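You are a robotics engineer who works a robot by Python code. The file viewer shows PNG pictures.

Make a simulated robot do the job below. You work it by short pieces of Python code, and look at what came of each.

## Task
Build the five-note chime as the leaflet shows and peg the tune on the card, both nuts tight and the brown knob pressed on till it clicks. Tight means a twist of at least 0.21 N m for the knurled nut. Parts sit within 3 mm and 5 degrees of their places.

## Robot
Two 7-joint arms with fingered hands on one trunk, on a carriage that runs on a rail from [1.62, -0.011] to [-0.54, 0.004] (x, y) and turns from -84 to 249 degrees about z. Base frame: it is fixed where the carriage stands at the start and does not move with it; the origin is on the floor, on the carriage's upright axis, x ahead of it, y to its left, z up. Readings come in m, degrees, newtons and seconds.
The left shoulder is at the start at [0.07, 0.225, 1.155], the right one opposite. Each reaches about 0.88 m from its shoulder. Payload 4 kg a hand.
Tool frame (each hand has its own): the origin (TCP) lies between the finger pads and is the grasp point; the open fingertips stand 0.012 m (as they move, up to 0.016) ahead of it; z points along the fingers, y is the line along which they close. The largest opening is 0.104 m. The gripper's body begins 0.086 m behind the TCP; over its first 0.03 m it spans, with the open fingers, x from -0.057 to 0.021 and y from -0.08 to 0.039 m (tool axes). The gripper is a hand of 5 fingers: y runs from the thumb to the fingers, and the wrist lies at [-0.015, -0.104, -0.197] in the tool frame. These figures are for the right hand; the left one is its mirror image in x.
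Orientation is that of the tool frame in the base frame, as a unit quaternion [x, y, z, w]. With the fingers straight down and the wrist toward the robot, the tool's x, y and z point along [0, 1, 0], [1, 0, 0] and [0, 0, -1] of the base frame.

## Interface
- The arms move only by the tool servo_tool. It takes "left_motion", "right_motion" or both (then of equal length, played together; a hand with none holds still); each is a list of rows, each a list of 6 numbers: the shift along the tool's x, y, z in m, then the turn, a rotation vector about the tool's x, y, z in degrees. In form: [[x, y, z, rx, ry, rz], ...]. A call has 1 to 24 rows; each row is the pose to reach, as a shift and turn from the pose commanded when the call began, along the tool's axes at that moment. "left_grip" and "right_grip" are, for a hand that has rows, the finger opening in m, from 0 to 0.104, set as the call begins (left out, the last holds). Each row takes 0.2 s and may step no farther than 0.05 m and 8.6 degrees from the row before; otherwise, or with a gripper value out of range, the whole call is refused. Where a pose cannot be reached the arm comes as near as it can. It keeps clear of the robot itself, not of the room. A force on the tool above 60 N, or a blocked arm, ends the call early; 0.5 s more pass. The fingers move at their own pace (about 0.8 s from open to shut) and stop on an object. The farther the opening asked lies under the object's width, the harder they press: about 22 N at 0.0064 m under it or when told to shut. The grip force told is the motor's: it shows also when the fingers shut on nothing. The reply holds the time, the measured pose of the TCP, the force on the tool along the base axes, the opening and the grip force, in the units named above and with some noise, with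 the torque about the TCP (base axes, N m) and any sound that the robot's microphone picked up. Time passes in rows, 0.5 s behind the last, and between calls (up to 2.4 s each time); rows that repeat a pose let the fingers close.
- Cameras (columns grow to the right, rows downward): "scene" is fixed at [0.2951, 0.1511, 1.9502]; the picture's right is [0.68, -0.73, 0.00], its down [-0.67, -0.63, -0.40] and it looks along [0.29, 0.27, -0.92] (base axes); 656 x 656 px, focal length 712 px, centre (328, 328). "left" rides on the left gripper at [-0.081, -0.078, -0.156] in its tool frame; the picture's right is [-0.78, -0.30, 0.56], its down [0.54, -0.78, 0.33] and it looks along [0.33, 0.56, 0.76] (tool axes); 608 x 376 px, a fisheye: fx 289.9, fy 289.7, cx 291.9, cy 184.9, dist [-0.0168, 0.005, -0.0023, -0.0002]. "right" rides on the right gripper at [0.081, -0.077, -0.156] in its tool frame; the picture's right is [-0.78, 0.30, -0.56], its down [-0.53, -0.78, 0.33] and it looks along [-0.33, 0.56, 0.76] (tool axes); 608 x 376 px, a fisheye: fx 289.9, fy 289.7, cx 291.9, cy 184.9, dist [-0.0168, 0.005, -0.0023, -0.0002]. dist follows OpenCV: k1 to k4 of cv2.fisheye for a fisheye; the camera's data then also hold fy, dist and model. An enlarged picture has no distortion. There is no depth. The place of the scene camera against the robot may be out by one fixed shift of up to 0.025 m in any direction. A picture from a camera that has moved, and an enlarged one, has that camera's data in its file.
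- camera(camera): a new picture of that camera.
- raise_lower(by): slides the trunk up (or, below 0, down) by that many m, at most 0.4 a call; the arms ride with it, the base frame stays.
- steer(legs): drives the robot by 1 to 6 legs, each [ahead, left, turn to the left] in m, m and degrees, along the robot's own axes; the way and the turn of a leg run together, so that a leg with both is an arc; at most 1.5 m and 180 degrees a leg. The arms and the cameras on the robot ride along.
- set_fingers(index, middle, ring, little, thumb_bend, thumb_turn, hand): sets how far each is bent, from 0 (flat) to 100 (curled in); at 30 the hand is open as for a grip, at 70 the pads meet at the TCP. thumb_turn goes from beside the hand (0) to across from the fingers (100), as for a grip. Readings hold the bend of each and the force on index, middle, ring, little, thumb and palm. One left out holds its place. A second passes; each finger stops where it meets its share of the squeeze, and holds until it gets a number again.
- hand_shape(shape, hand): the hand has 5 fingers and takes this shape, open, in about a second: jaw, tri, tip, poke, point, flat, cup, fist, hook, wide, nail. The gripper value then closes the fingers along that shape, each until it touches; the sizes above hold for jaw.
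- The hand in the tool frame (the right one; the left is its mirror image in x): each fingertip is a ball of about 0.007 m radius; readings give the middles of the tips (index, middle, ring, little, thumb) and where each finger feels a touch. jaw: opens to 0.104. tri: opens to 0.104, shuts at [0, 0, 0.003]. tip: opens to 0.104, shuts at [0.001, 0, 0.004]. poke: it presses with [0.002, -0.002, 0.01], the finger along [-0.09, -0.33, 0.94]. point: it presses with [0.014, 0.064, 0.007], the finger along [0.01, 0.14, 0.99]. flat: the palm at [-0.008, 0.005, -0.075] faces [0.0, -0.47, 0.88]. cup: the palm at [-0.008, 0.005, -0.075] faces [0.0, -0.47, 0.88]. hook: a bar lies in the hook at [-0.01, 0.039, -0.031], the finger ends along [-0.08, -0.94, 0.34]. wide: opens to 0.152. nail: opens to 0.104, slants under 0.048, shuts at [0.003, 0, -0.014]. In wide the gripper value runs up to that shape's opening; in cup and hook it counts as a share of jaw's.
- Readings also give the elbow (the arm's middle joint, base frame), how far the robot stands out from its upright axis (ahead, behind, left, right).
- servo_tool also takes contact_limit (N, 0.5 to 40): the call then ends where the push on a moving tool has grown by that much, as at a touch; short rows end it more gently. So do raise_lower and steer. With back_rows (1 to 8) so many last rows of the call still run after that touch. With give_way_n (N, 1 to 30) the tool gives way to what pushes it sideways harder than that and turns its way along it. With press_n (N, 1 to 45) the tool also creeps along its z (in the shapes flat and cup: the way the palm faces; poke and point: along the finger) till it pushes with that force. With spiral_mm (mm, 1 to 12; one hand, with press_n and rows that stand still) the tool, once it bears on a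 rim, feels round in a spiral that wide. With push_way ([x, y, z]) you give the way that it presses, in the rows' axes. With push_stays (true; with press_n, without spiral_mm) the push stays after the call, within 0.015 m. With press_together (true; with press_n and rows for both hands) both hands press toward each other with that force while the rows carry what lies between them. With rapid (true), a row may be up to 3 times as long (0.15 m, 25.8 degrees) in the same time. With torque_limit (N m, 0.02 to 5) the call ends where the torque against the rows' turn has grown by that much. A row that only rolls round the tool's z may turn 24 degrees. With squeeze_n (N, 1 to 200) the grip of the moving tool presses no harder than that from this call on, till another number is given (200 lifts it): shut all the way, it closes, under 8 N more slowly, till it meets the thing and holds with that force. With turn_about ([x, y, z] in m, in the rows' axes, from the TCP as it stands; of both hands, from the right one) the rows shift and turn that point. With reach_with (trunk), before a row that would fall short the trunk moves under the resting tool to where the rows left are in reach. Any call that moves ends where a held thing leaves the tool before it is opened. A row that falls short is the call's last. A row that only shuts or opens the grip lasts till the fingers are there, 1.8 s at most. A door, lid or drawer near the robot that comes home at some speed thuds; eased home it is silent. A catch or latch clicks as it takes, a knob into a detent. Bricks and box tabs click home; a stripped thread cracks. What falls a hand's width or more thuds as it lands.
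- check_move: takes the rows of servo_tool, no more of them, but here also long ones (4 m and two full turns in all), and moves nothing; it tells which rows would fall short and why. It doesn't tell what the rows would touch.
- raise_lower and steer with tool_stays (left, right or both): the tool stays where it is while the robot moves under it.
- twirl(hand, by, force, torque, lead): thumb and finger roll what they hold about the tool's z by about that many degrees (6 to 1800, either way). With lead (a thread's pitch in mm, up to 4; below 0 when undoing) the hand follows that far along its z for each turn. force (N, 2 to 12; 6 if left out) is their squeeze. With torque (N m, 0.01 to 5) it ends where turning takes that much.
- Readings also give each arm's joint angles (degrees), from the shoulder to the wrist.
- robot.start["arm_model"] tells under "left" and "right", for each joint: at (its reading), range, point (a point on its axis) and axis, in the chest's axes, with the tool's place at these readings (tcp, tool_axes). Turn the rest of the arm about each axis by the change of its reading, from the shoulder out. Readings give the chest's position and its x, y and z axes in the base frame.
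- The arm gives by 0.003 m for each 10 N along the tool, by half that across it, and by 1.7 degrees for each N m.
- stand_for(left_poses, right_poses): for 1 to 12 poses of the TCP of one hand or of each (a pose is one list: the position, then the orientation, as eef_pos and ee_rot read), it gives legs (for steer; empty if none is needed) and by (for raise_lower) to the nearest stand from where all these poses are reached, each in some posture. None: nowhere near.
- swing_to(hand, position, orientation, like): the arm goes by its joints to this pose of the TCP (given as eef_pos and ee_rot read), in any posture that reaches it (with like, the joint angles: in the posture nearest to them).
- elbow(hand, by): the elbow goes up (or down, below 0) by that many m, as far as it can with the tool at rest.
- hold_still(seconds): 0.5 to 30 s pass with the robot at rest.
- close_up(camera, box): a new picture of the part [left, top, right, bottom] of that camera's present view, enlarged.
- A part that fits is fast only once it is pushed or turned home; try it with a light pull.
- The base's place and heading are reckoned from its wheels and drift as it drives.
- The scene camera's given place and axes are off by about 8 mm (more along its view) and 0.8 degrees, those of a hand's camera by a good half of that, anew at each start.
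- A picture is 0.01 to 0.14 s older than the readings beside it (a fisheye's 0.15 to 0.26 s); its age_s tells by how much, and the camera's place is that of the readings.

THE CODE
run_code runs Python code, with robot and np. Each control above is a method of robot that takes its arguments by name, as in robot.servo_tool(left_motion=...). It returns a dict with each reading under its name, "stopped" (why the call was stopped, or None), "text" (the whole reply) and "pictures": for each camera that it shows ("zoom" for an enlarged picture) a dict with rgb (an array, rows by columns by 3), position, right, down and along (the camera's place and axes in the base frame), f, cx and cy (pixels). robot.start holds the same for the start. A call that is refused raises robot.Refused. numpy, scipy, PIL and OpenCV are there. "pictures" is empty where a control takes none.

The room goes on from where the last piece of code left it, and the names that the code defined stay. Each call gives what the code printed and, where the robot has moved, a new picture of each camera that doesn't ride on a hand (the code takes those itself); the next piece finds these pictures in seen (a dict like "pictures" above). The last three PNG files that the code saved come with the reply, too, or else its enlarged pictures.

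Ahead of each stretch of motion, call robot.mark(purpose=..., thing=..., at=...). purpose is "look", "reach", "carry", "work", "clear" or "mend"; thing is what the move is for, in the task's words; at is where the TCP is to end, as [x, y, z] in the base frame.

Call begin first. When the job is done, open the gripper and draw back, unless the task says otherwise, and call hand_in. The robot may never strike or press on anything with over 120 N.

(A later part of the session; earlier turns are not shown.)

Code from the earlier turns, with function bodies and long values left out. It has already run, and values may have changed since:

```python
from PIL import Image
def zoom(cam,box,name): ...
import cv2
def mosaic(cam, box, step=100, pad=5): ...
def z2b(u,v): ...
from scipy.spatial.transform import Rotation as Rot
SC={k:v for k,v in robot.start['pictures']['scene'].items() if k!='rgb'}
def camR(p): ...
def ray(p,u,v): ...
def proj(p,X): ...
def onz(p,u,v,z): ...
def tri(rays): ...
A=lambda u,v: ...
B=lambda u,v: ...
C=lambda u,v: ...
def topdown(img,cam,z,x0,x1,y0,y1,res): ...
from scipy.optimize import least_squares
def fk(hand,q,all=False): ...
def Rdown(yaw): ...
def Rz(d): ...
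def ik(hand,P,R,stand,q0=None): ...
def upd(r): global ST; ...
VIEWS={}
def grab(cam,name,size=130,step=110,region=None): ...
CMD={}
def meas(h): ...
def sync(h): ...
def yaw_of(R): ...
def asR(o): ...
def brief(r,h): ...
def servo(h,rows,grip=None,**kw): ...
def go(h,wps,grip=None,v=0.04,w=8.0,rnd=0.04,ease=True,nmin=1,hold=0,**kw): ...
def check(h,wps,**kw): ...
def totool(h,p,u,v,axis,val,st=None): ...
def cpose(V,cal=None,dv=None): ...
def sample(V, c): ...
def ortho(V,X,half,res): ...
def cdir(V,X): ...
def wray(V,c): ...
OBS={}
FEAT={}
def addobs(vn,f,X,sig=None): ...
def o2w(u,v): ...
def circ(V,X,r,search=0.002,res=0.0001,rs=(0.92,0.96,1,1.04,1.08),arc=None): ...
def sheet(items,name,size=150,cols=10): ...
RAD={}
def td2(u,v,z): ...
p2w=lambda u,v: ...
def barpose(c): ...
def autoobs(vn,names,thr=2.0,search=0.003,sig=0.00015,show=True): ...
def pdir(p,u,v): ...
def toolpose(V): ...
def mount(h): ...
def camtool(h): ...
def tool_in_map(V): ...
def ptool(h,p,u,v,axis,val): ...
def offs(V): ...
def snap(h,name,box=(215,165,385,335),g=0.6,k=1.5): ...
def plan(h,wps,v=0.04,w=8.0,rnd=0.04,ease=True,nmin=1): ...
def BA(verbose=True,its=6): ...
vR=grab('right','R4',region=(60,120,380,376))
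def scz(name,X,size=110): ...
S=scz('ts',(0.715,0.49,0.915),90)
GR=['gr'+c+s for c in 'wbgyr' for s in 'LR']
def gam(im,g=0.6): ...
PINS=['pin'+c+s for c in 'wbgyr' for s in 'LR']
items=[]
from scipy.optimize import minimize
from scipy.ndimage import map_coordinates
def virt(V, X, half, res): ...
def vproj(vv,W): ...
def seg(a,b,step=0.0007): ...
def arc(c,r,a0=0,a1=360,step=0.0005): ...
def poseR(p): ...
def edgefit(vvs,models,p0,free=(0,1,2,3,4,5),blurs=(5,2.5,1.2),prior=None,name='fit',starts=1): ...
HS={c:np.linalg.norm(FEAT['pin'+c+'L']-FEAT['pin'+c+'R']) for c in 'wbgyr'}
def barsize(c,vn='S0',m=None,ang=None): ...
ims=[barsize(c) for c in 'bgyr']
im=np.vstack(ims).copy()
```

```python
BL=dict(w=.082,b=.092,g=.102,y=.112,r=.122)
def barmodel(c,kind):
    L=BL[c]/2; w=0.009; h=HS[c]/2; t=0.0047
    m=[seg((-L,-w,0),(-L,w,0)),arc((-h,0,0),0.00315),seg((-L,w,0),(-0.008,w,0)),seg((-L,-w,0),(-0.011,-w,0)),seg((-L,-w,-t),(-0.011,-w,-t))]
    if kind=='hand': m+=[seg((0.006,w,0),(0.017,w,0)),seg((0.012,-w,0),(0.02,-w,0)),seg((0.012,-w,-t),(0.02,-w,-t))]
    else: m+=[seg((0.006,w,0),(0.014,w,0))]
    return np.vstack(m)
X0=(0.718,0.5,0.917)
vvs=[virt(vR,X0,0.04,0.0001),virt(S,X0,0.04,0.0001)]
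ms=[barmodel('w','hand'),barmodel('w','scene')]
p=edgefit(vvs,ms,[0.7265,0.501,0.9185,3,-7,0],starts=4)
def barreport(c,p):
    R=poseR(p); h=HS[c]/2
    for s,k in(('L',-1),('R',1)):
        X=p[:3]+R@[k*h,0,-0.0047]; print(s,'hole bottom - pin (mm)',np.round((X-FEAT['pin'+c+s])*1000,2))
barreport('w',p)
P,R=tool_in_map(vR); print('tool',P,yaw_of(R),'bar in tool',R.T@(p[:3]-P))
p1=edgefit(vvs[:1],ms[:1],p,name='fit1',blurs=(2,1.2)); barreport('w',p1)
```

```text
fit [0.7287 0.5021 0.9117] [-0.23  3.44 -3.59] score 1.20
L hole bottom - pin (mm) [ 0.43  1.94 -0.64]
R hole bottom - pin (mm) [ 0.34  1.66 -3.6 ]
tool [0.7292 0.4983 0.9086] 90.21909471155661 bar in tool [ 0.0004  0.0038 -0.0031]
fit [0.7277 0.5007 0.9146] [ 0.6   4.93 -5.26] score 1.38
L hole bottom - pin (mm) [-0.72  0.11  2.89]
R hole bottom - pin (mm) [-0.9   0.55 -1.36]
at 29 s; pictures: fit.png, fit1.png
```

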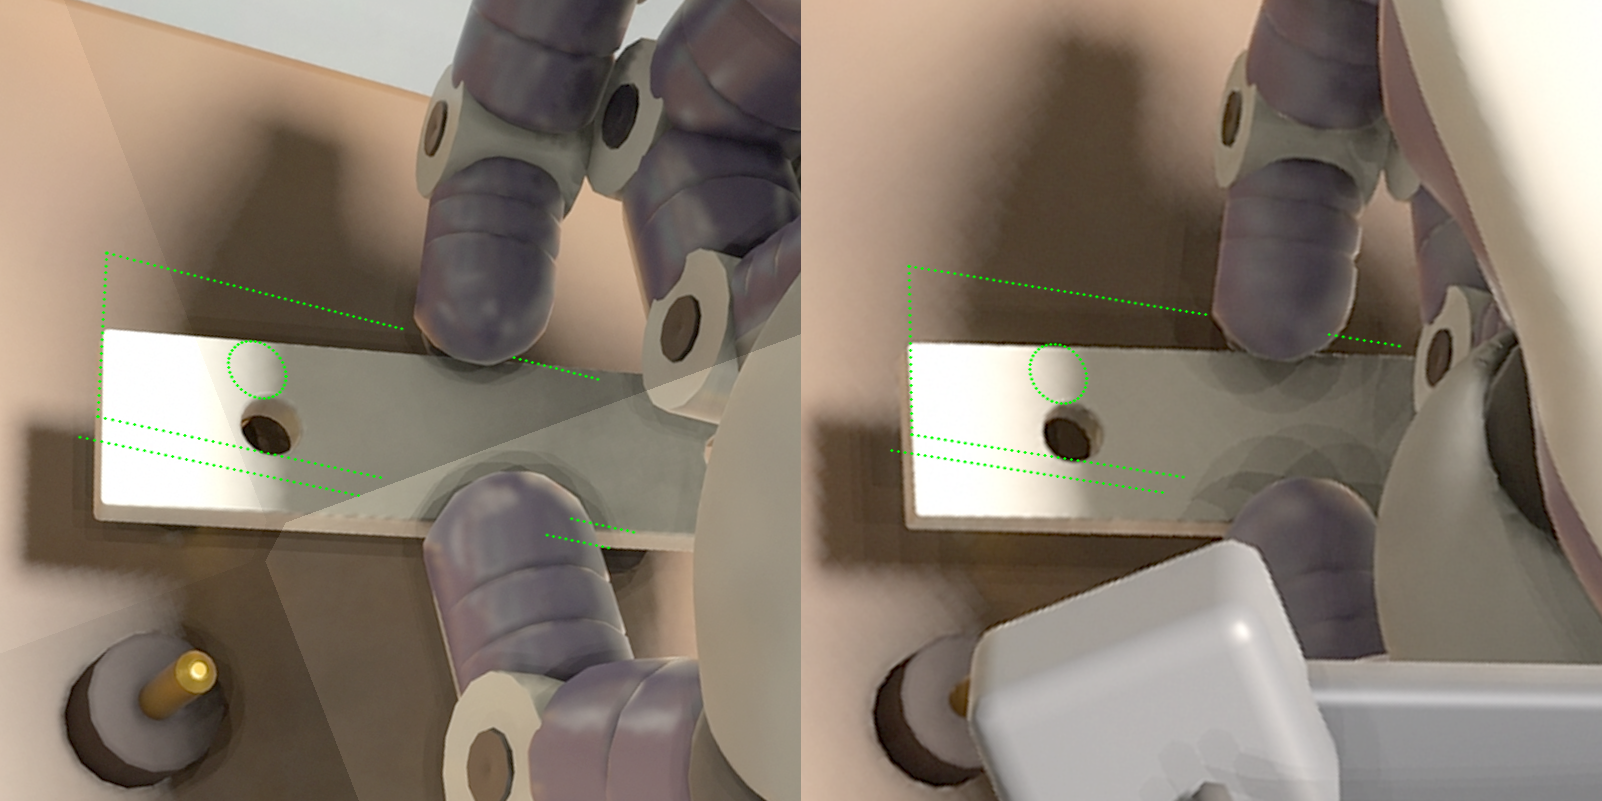

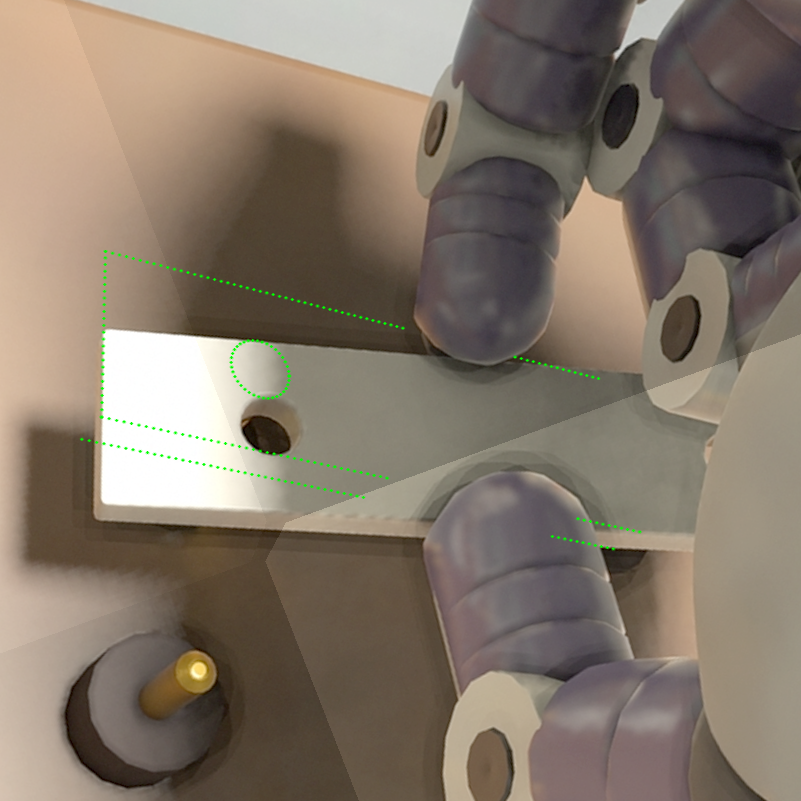

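```python
def ptfit(vvs,pts,lines,p0,prior=(0.01,0.01,0.004,20,20,8)):
    def f(q):
        R=poseR(q); out=[]
        for i,X,uv in pts: out+=list(vproj(vvs[i],R@np.array(X,float)+q[:3])-uv)
        for i,a,b,uv in lines:
            A_=vproj(vvs[i],R@np.array(a,float)+q[:3]);B_=vproj(vvs[i],R@np.array(b,float)+q[:3]); d=(B_-A_)/np.linalg.norm(B_-A_); e=np.array(uv)-A_
            out.append(d[0]*e[1]-d[1]*e[0])
        return np.r_[out,(q-np.array(p0))/prior]
    s=least_squares(f,np.array(p0,float),x_scale=[.001]*3+[1]*3); print('ptfit',s.x[:3],np.round(s.x[3:],2),np.round(s.fun[:-6],1)); return s.x
L=0.041;w=0.009;h=HS['w']/2
p0=ptfit(vvs,[(0,(-L,w,0),(104,330)),(0,(-L,-w,0),(102,503)),(0,(-h,0,0),(271,428)),(1,(-L,w,0),(107,343)),(1,(-L,-w,0),(115,516)),(1,(-h,0,0),(272,432))],
 [(0,(-L,w,0),(L,w,0),(640,374)),(0,(-L,-w,-.0047),(L,-w,-.0047),(690,551)),(0,(-L,-w,-.0047),(L,-w,-.0047),(100,521)),(1,(-L,w,0),(L,w,0),(611,357))],[0.7265,0.499,0.9185,3,-7,0])
barreport('w',p0)
p=edgefit(vvs,ms,p0,blurs=(2.5,1.2)); barreport('w',p)
p1=edgefit(vvs[:1],ms[:1],p,name='fit1',blurs=(2,1.2)); barreport('w',p1)
```

```text
ptfit [0.7297 0.4971 0.9182] [ 2.94 -9.58 -0.93] [ 0.2  0.8 -0.5  0.4 -0.8 -1.4  0.9 -0.1  0.7 -0.7 -0.4  0.8  0.4 -1.2 -0.4  1. ]
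L hole bottom - pin (mm) [ 2.75 -4.15  0.29]
R hole bottom - pin (mm) [ 2.   -1.73  8.51]
fit [0.7293 0.497  0.9187] [ 3.05 -9.2  -0.95] score 6.87
L hole bottom - pin (mm) [ 2.39 -4.32  0.96]
R hole bottom - pin (mm) [ 1.68 -1.79  8.86]
fit [0.7294 0.497  0.9186] [ 3.24 -8.71 -0.87] score 6.72
L hole bottom - pin (mm) [ 2.34 -4.35  1.06]
R hole bottom - pin (mm) [ 1.7  -1.66  8.53]
at 29 s; pictures: fit.png, fit1.png
```

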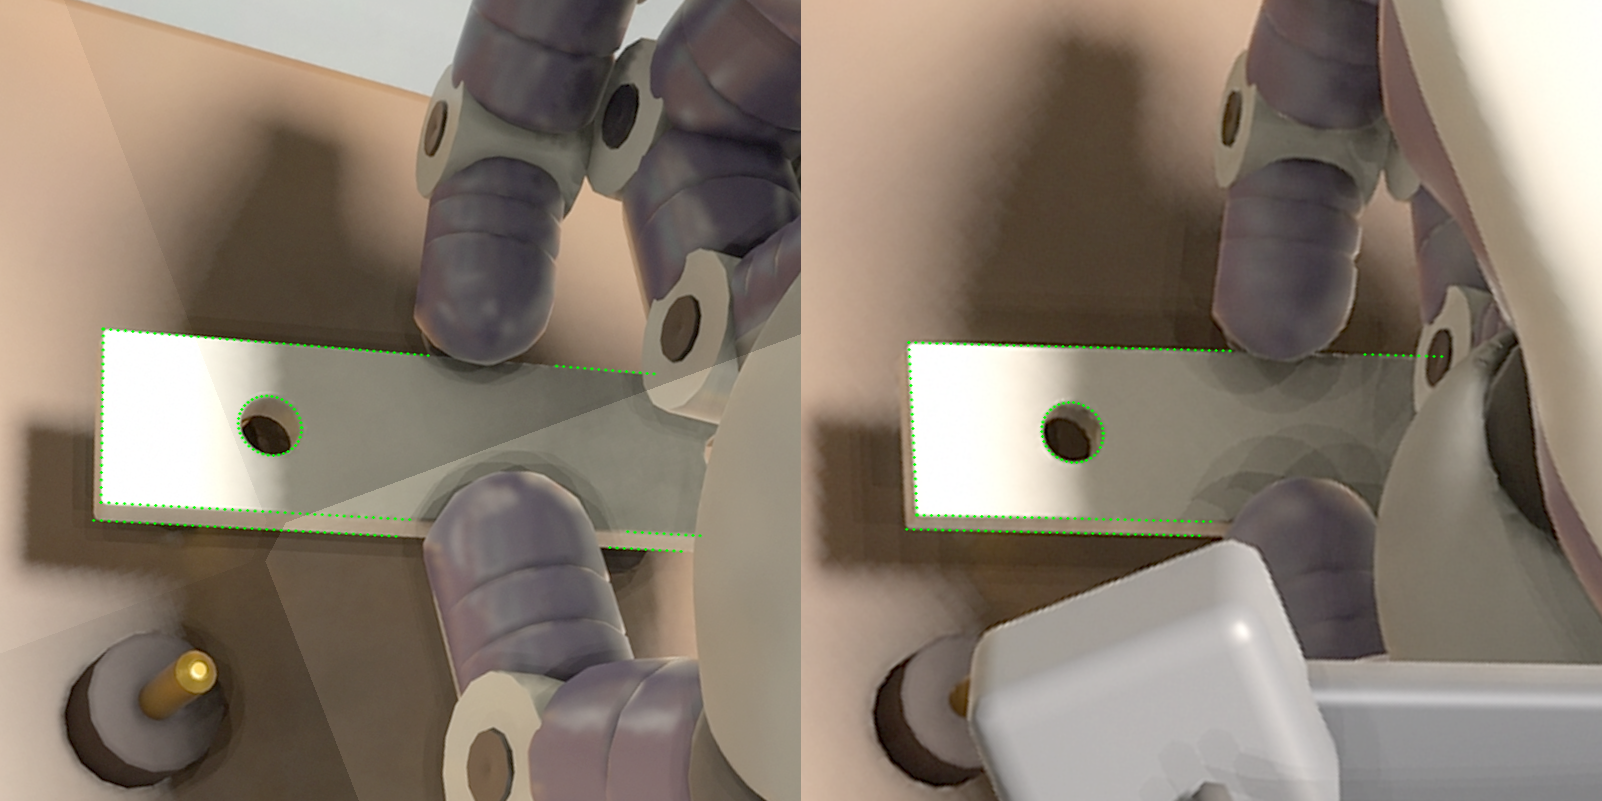

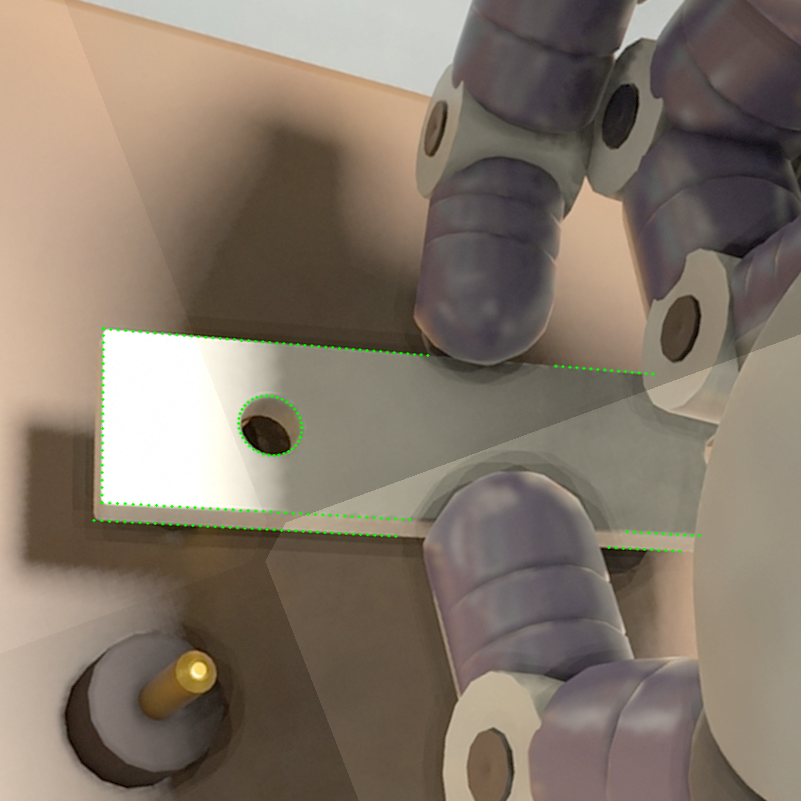

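```python
def retarget(h,V,Pp,Rp,Pw,Rw):
    # commanded TCP pose that takes the held part from (Pp,Rp) to (Pw,Rw); poses in the map
    P,R=tool_in_map(V); dR=Rw@Rp.T
    Pn=Pw+dR@(P-Pp); Rn=dR@R
    P0,R0=CMD[h]
    return P0+R0@(R.T@(Pn-P)),R0@(R.T@Rn)
def pinmid(c):
    a,b=FEAT['pin'+c+'L'],FEAT['pin'+c+'R']; return (a+b)/2,np.degrees(np.arctan2(b[1]-a[1],b[0]-a[0]))
def locate(V,names,search=0.004,thr=2.0,show=True):
    V['dv']=np.zeros(6); obs=[]; items=[]
    for f in names:
        o=circ(V,FEAT[f],RAD[f],search=search,res=0.00007 if RAD[f]<0.003 else 0.0001,rs=(0.95,1,1.05))
        if o:
            items.append(('%s %.1f'%(f,o['score']),o['vis']))
            if o['score']>thr: obs.append((f,cdir(V,o['X'])))
    F=np.array([FEAT[f] for f,_ in obs]); c=np.array([c for _,c in obs])
    def res(x):
        P,R=cpose(V,dv=x); return np.r_[(np.cross((F-P)@R,c)/0.00012).ravel(),x/np.array([.0015]*3+[.0025]*3)]
    s=least_squares(res,np.zeros(6),x_scale=0.001,loss='cauchy',f_scale=2.5); V['dv']=s.x
    e=np.linalg.norm(s.fun[:-6].reshape(-1,3),axis=1)*0.12
    print('locate',{f:round(float(x),2) for (f,_),x in zip(obs,e)},'dv',np.round(s.x[:3]*1000,1),np.round(np.degrees(s.x[3:]),2))
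    if show: sheet(items,'sh',size=110,cols=14)
    V['obs']=[(f,c) for (f,c),x in zip(obs,e) if x<0.4]
m,a=pinmid('w')
want=np.r_[m[:2],0.9185,a,0,p[5]]
Pn,Rn=retarget('right',vR,p[:3],poseR(p),want[:3],poseR(want))
print(Pn-CMD['right'][0])
robot.mark(purpose='carry',thing='white bar',at=[float(x) for x in Pn])
r=go('right',[(Pn,Rn)],v=0.02,w=8)
vR=grab('right','R5',region=(100,146,340,376))
locate(vR,['pinbL','pingL','pingR','pinyL','pinyR','pinrL'])
vvs=[virt(vR,X0,0.04,0.0001)]
p=edgefit(vvs,ms[:1],want,starts=4); barreport('w',p)
```

```text
[-0.0028  0.003  -0.    ]
t30.2 right pos [0.7268 0.502  0.9072] yaw 87.30 tilt [-0.24  9.42] F [0.1, 0.3, 0.5] T [-0.02, -0.01, 0.0] open 0.0135 gf 5.2 ff [3.8, 0.0, 0.0, 0.0, 3.7, 0.0] stop: None
   extra {'right_touch': [[0.0002, 0.0076, -0.0085], None, None, None, [-0.0009, -0.0104, -0.0081]], "right joints allow a turn about the tool's z of": [70.0, -220.0]}
R5 4 tiles 7.2s [0.6691 0.429  1.073 ]
locate {'pinbL': 0.07, 'pingL': 0.08, 'pingR': 0.08, 'pinyL': 0.05} dv [-1.9 -0.4  2. ] [-0.03 -0.01  0.15]
fit [0.7279 0.5001 0.9179] [ 0.27 -0.64  0.16] score 7.52
L hole bottom - pin (mm) [-0.16  0.1   3.75]
R hole bottom - pin (mm) [-0.16  0.25  4.31]
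at 30 s; pictures: scene, sh.png, fit.png
```

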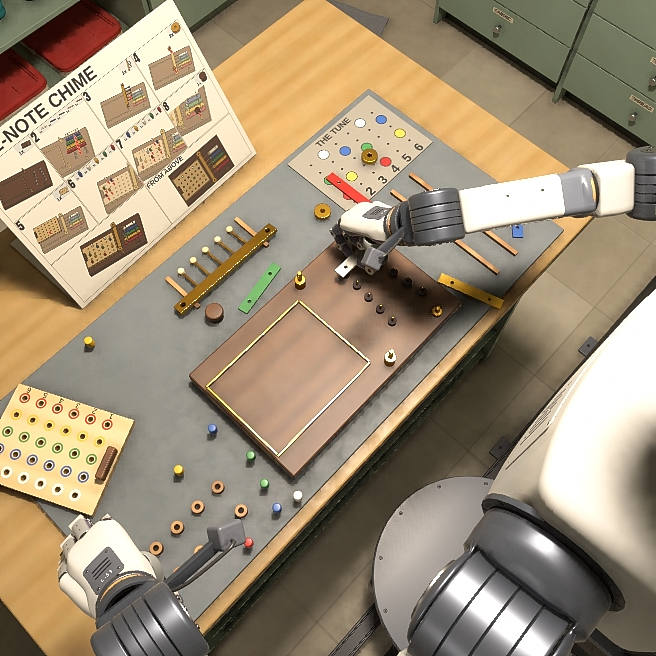

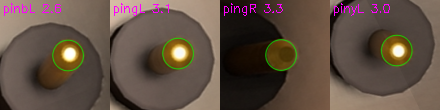

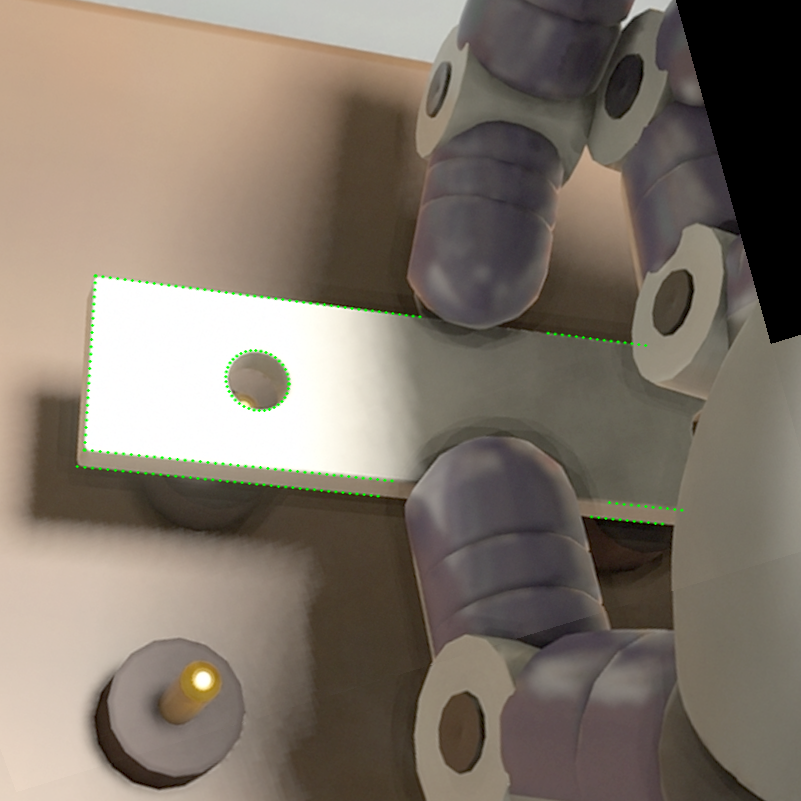

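```python
def rel(h,d,dyaw=0):
    P,R=CMD[h]; return (P+np.array(d,float),Rz(dyaw)@R)
P,R=rel('right',(0.0001,-0.0002,-0.0152))
robot.mark(purpose='carry',thing='white bar',at=[float(x) for x in P])
r=go('right',[(P,R)],v=0.005,ease='go',contact_limit=2.5)
V=snap('right','t')
```

```text
t31.6 right pos [0.7256 0.5024 0.8935] yaw 87.29 tilt [-0.12  9.42] F [-0.4, -0.4, -0.2] T [-0.02, 0.05, 0.02] open 0.0135 gf 4.5 ff [4.4, 0.0, 0.0, 0.1, 4.2, 0.1] stop: None
   extra {'right_touch': [[0.0002, 0.0076, -0.0088], None, None, None, [-0.0008, -0.0105, -0.0078]], "right joints allow a turn about the tool's z of": [80.0, -50.0]}
at 32 s; pictures: scene, snap.png
```

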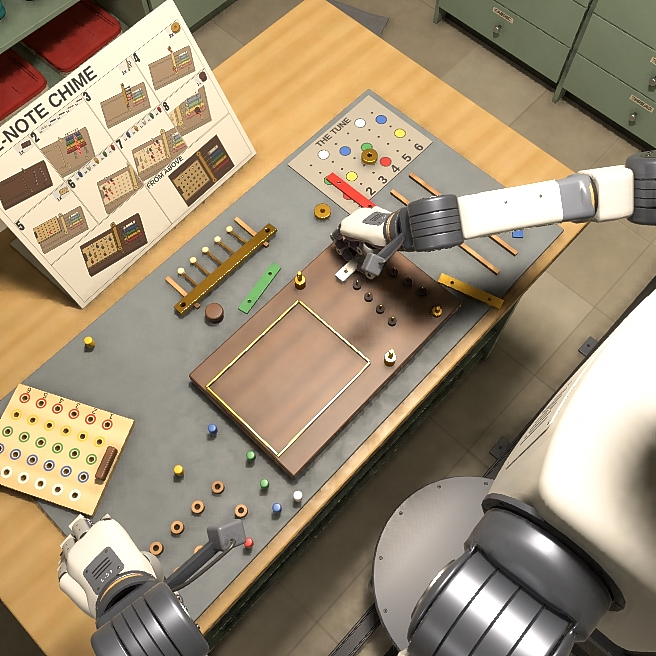

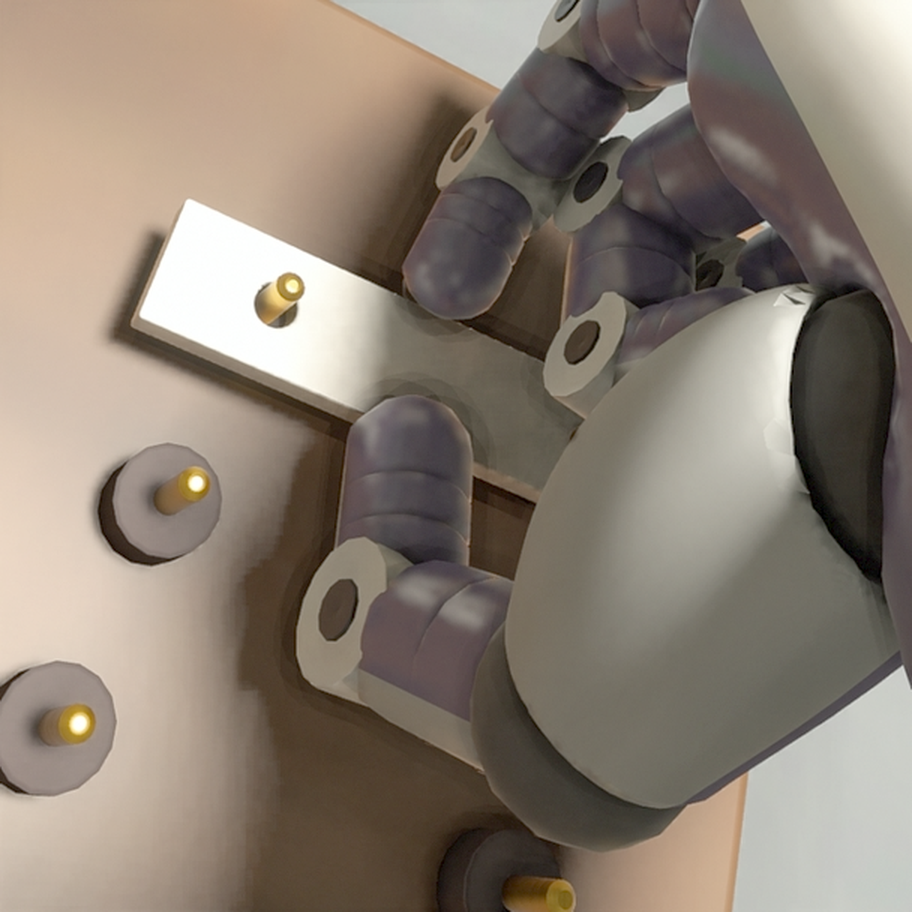

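```python
def fit_in_hand(V,c,guess=(0.001,-0.001,-0.012),pitch=0,name='fit',starts=3,prior=None):
    P,R=tool_in_map(V)
    p0=np.r_[P+R@np.array(guess),yaw_of(R)-90,pitch,0]
    vv=virt(V,p0[:3]+R@[0.012,0,0],0.05,0.00011)
    p=edgefit([vv],[barmodel(c,'hand')],p0,starts=starts,blurs=(10,5,2.5,1.2),name=name,prior=prior)
    print('  in tool',np.round(R.T@(p[:3]-P)*1000,1),'yaw rel %.2f'%((p[3]-yaw_of(R)+270)%360-180))
    return p
for vn in('Wgrasp','Wlift'): fit_in_hand(VIEWS[vn],'w',name='fit_'+vn)
m,ang=barpose('b'); print(m,ang)
```

```text
fit [0.9953 0.4664 0.8645] [-77.08   0.27  -0.53] score 6.01
  in tool [  0.6  -1.5 -12.7] yaw rel 1.63
fit [0.9965 0.4665 0.8956] [-79.07  -4.84   1.57] score 6.65
  in tool [  0.2  -1.1 -11. ] yaw rel -0.29
[1.0079 0.3731 0.8648] 41.000993593775576
at 32 s; pictures: fit_Wgrasp.png, fit_Wlift.png
```

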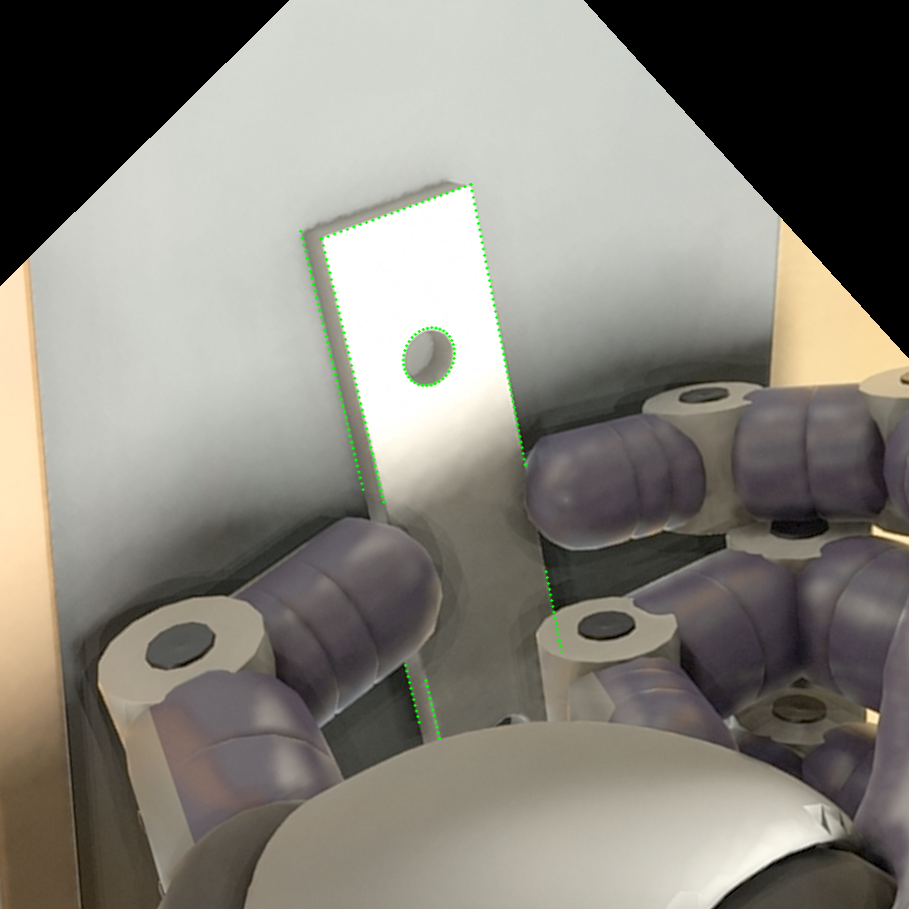

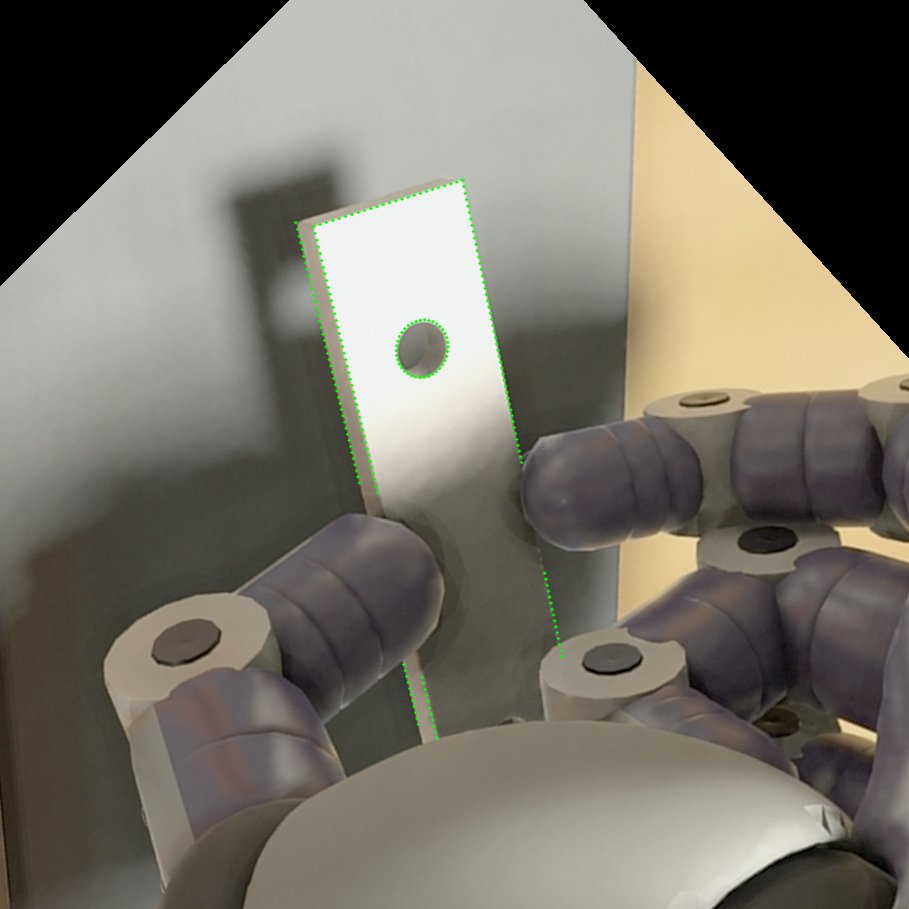

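```python
def barhover(c,yaw_off=90,z=0.868):
    m,ang=barpose(c); yaw=ang+yaw_off
    t=m-Rdown(yaw)@np.array([0.0,-0.001,0]); t[2]=z; return t,yaw
t,yaw=barhover('b')
P,R=CMD['right']
robot.mark(purpose='clear',thing='white bar',at=[float(P[0]),float(P[1]),0.905])
r=servo('right',[[0,0,0,0,0,0]],grip=0.027)
robot.mark(purpose='reach',thing='blue bar',at=[float(x) for x in t])
r=go('right',[(P+[0,0,0.04],Rdown(90)),((t[0]-0.02,t[1]+0.01,0.925),yaw-3),(t,yaw)],grip=0.027,rnd=0.025)
V=snap('right','Bh')
p=fit_in_hand(V,'b',guess=(0,-0.001,0.003),prior=(.01,.01,.002,5,.3,.3))
S=scz('ts',(0.728,0.5,0.903),90)
Image.fromarray(gam(ortho(S,(0.728,0.49,0.9026),(0.06,0.03),0.00015)[0])).save('o1.png')
```

```text
t33.0 right pos [0.7256 0.5025 0.8935] yaw 87.29 tilt [-0.12  9.42] F [0.5, -0.2, -0.5] T [0.02, 0.01, 0.01] open 0.0273 gf 0.0 ff [0.0, 0.0, 0.0, 0.0, 0.0, 0.0] stop: None
   extra {'left_mean force': [0.0, 0.0, 0.03], 'right_mean force': [-0.05, -0.03, 0.04], "right joints allow a turn about the tool's z of": [80.0, -50.0]}
t36.2 right pos [1.0068 0.3741 0.8654] yaw 130.86 tilt [-0.04  0.11] F [0.2, -0.1, -0.3] T [-0.03, 0.02, 0.0] open 0.0273 gf 0.0 ff [0.0, 0.0, 0.0, 0.0, 0.0, 0.0] stop: None
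   extra {"right joints allow a turn about the tool's z of": [0.0, -170.0]}
fit [1.0086 0.3717 0.8626] [40.89 -0.04 -0.41] score 4.50
  in tool [ 1.3 -1.8  4.3] yaw rel 0.02
at 36 s; pictures: scene, snap.png, fit.png, o1.png
```

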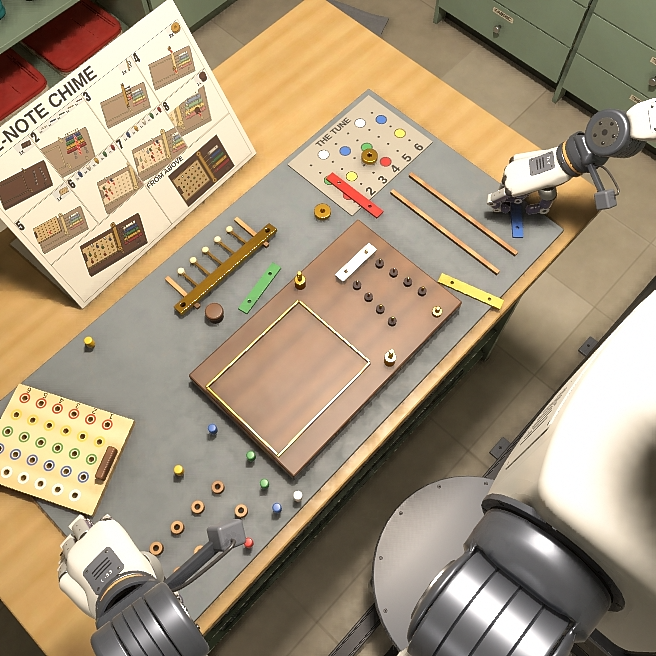

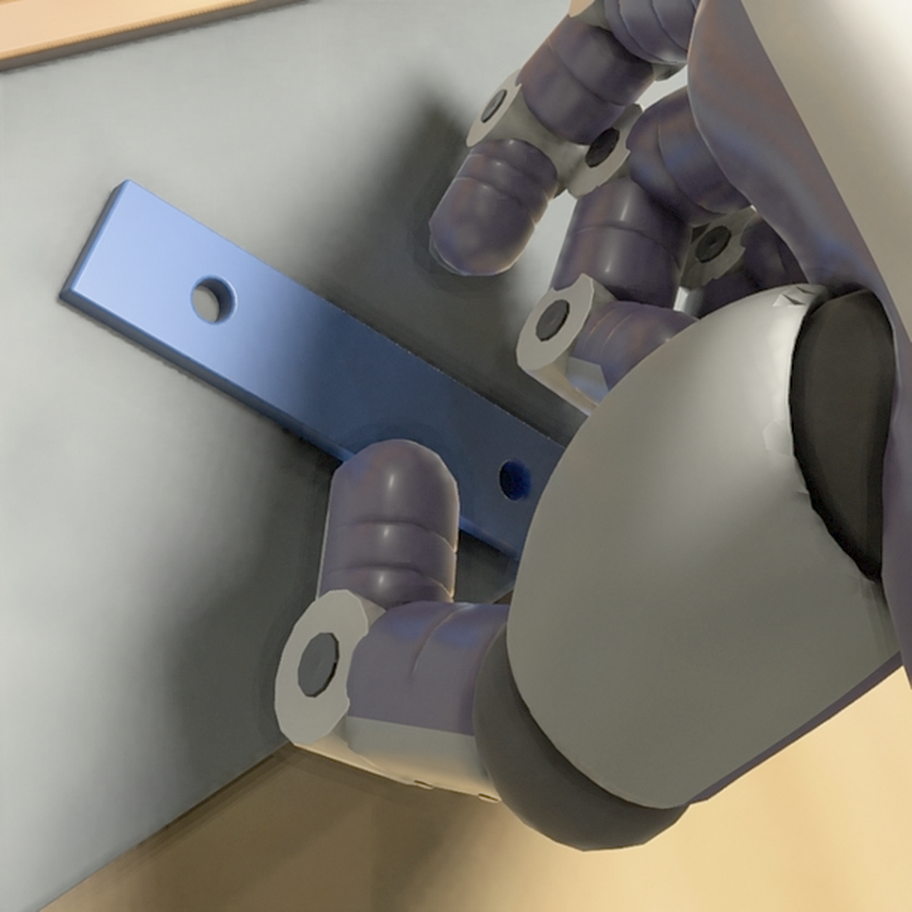

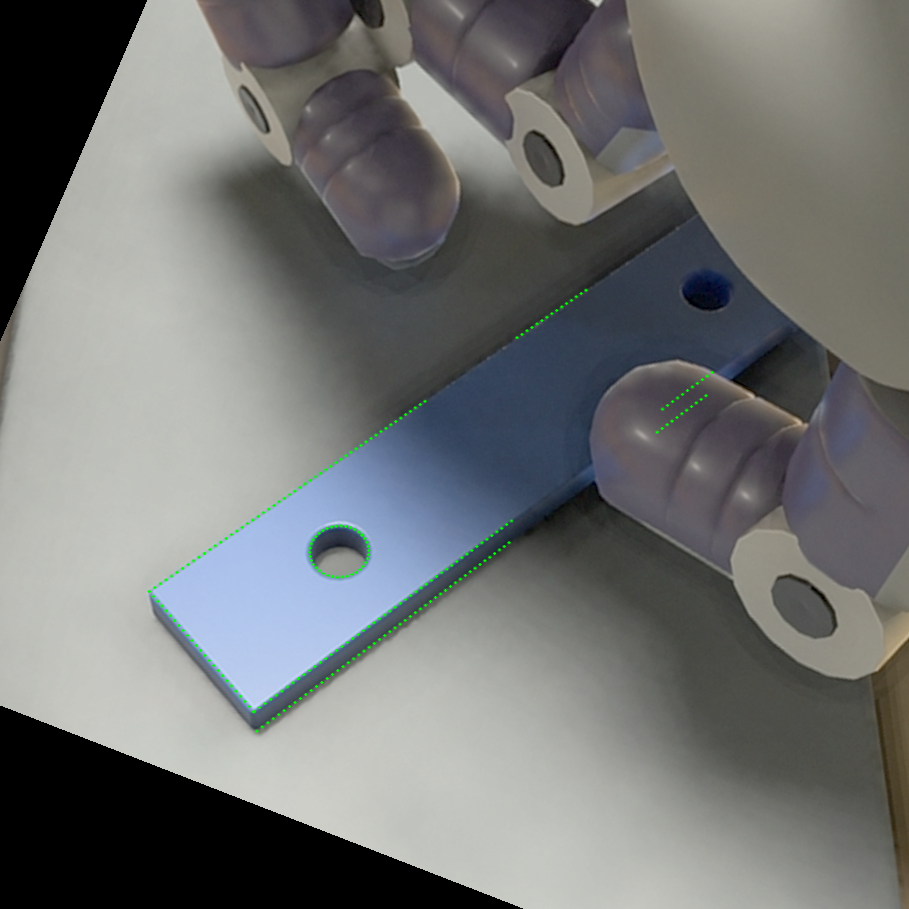

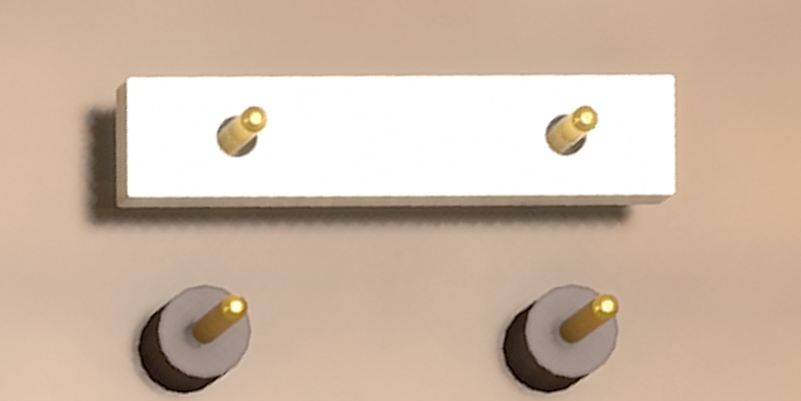

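```python
def hoverfit(V,c,z0=0.003,name='fit'):
    P,R=tool_in_map(V); L=BL[c]/2;w=0.009;h=HS[c]/2
    m=np.vstack([seg((-L,-w,0),(-L,w,0)),arc((-h,0,0),0.00315,step=0.0003),arc((h,0,0),0.00315,step=0.0003),seg((-L,w,0),(0.022,w,0)),seg((-L,-w,0),(-0.004,-w,0))])
    p0=np.r_[P+R@np.array([0,-0.001,z0]),yaw_of(R)-90,0,0]
    vv=virt(V,p0[:3]+R@[0.012,0,0],0.05,0.00011)
    p=edgefit([vv],[m],p0,free=(0,1,2,3),starts=3,blurs=(10,5,2.5,1.2),name=name)
    d=R.T@(p[:3]-P); dy=(p[3]-yaw_of(R)+270)%360-180
    print('  in tool',np.round(d*1000,1),'yaw rel %.2f'%dy); return d,dy
d,dy=hoverfit(V,'b')
def pickbar(c,thing,d,dy,xo=0.0,yo=-0.001):
    P,R=CMD['right']; t=P+R@(d-[xo,yo,-0.0098])
    robot.mark(purpose='reach',thing=thing,at=[float(x) for x in t])
    mid=P+R@((d-[xo,yo,0])*[1,1,0]+[0,0,0.004])
    r=go('right',[(mid,Rz(dy)@R),(t,Rz(dy)@R)],v=0.007,ease='go',rnd=0.002)
    r=servo('right',[[0,0,0,0,0,0]]*3,press_n=3)
    return r
assert abs(d[0])<0.004 and abs(d[1])<0.005 and 0<d[2]<0.006
r=pickbar('b','blue bar',d,dy)
V=snap('right','t')
```

```text
fit [1.0087 0.3711 0.8636] [40.76  0.    0.  ] score 4.51
  in tool [ 1.6 -2.3  3.2] yaw rel -0.12
t37.4 right pos [1.0084 0.3723 0.8547] yaw 130.86 tilt [-0.04  0.11] F [-1.0, -0.2, -0.3] T [0.0, -0.01, 0.03] open 0.0273 gf 0.0 ff [0.1, 0.0, 0.0, 0.0, 0.0, 0.0] stop: None
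   extra {"right joints allow a turn about the tool's z of": [0.0, -170.0]}
t38.3 right pos [1.0074 0.3715 0.8501] yaw 130.86 tilt [0.11 0.04] F [-0.2, 0.9, 2.8] T [0.01, 0.01, 0.05] open 0.0275 gf 0.0 ff [1.6, 0.0, 0.0, 0.1, 1.2, 0.1] stop: None
   extra {'left_mean force': [-0.08, -0.14, -0.04], 'right_mean force': [0.07, -0.04, 0.68], 'right_touch': [[0.0063, 0.0163, -0.0071], None, None, None, [0.003, -0.0221, -0.0071]], "right joints allow a turn about the tool's z of": [0.0, -170.0]}
at 38 s; pictures: scene, fit.png, snap.png
```

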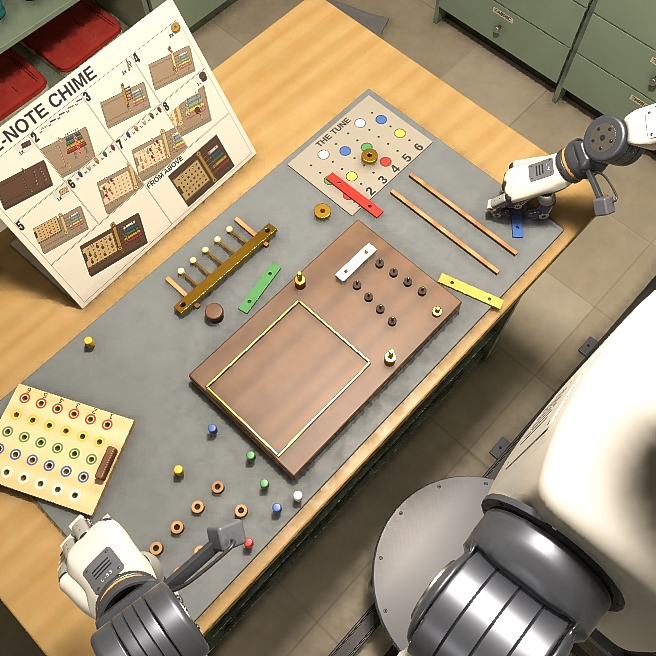

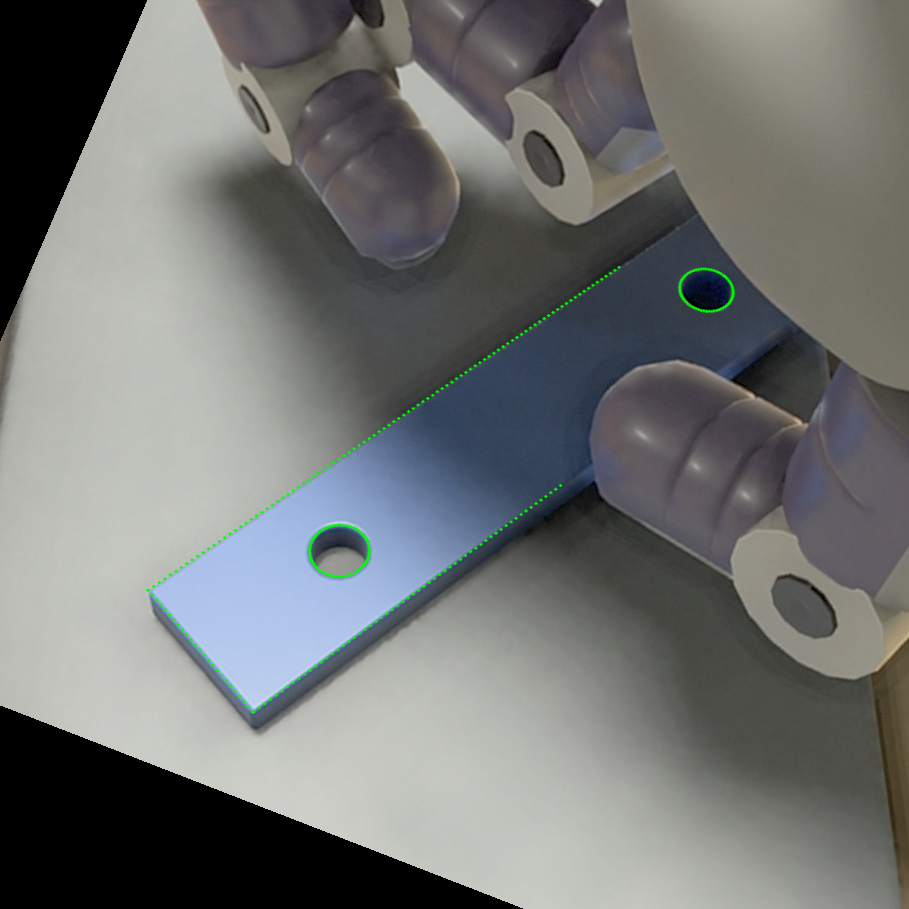

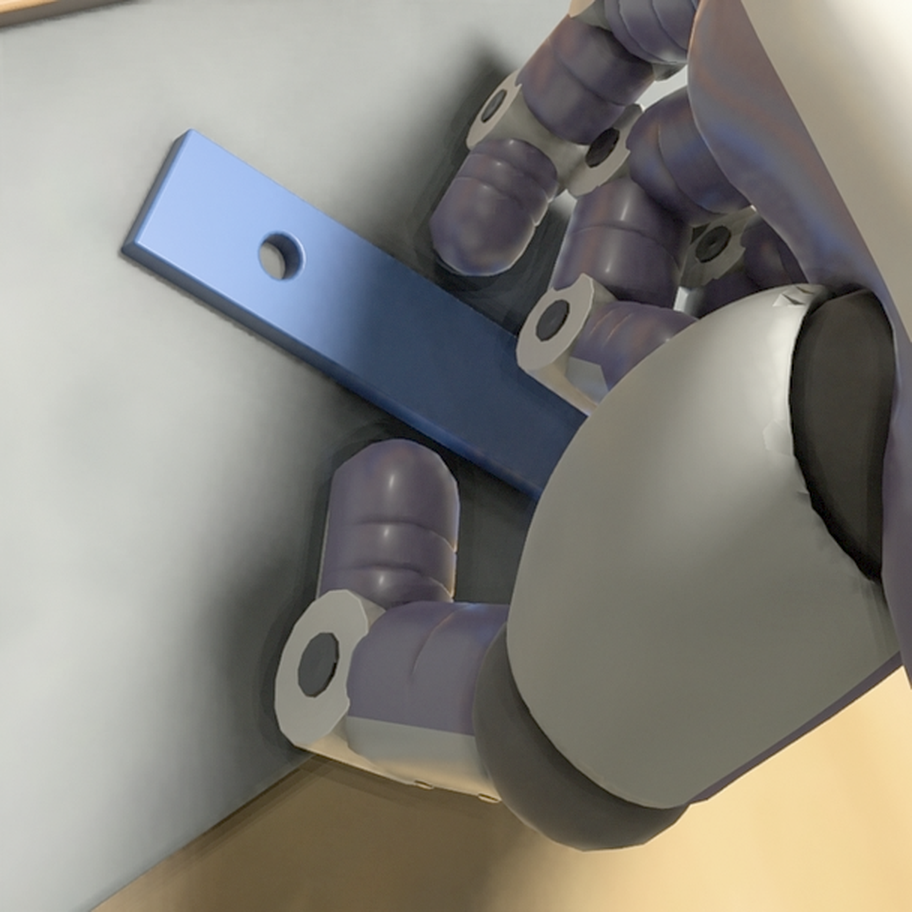

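```python
def shut(h='right',sq=5,n=4):
    r=servo(h,[[0,0,0,0,0,0]]*n,grip=0.0,press_n=3,squeeze_n=sq); return r
def carry(h,wps,lift=(0.004,0.012,0.020),grip=None,v=0.035,w=7.8,rnd=0.03,ease=True,**kw):
    P0,R0=CMD[h]; up=np.array([0,0,1.])
    pre=[np.r_[R0.T@(up*z),0,0,0] for z in lift]
    CMD[h]=(P0+up*lift[-1],R0)
    rows,_=plan(h,wps,v,w,rnd,ease); CMD[h]=(P0,R0)
    rows=pre+[r_+pre[-1] for r_ in rows]
    assert len(rows)<=24,len(rows)
    return servo(h,rows,grip,**kw)
def tilt(yaw,deg): return Rot.from_euler('y',deg,degrees=True).as_matrix()@Rdown(yaw)
def over_pins(c,tl=5,z=0.9135):
    m,a=pinmid(c); R=tilt(90+a,tl)
    t=m-R@np.array([0,-0.001,-0.010]); t[2]=z; return t,R
def look_bar(c,name,pins,starts=4):
    V=grab('right',name,region=(100,146,340,376))
    locate(V,pins)
    P,R=tool_in_map(V); best=None
    p0=np.r_[P+R@np.array([0,-0.001,-0.0105]),yaw_of(R)-90,0,0]
    vv=virt(V,p0[:3]+R@[0.014,0,0],0.055,0.00012)
    p=edgefit([vv],[barmodel(c,'hand')],p0,starts=starts,blurs=(14,7,3,1.2),prior=(.004,.004,.003,8,15,4))
    p=edgefit([vv],[barmodel(c,'hand')],p,blurs=(2,1.2))
    print('in tool',np.round(R.T@(p[:3]-P)*1000,1)); barreport(c,p)
    return V,p
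r=shut()
assert 0.011<r['right_opening']<0.02
t,R=over_pins('b'); P=CMD['right'][0]
robot.mark(purpose='carry',thing='blue bar',at=[float(x) for x in t])
r=carry('right',[((P[0]-0.01,P[1],0.935),128),((t[0]+0.02,t[1]-0.005,0.935),tilt(92,4)),(t,R)])
V,p=look_bar('b','R6',['pingL','pinyL','pinyR','pinrL','pinrR','pinwL'])
```

```text
t39.6 right pos [1.0077 0.3712 0.85  ] yaw 130.86 tilt [0.11 0.04] F [0.9, 0.9, 4.3] T [0.0, 0.03, -0.01] open 0.015 gf 4.9 ff [7.1, 0.0, 0.0, 0.0, 6.1, 0.0] stop: None
   extra {'left_mean force': [0.22, 0.0, 0.01], 'right_mean force': [0.0, 0.5, 3.11], 'right_touch': [[0.0015, 0.0102, -0.0087], None, None, None, [0.0009, -0.0102, -0.01]], "right joints allow a turn about the tool's z of": [0.0, -170.0]}
t43.5 right pos [0.7252 0.4718 0.9136] yaw 90.01 tilt [-0.23  4.93] F [-0.2, -0.3, -0.3] T [0.01, 0.0, 0.0] open 0.012 gf 4.7 ff [4.6, 0.1, 0.1, 0.0, 4.8, 0.0] stop: None
   extra {'right_touch': [[-0.001, 0.0076, -0.0079], None, None, None, [-0.0006, -0.0099, -0.0078]], "right joints allow a turn about the tool's z of": [60.0, -230.0]}
R6 4 tiles 7.1s [0.6602 0.3941 1.0746]
locate {'pingL': 0.04, 'pinyL': 0.01, 'pinyR': 0.03, 'pinrL': 0.06, 'pinwL': 0.08} dv [-0.4  0.7  1.3] [0.01 0.03 0.17]
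fit [0.7261 0.4701 0.9229] [  0.94 -17.62   2.28] score 6.41
fit [0.7261 0.4701 0.9229] [  0.8  -17.88   2.51] score 6.43
in tool [ 1.8 -1.4 -8.7]
L hole bottom - pin (mm) [ 0.76 -1.83  0.8 ]
R hole bottom - pin (mm) [-1.92 -1.22 17.8 ]
at 44 s; pictures: scene, sh.png, fit.png
```

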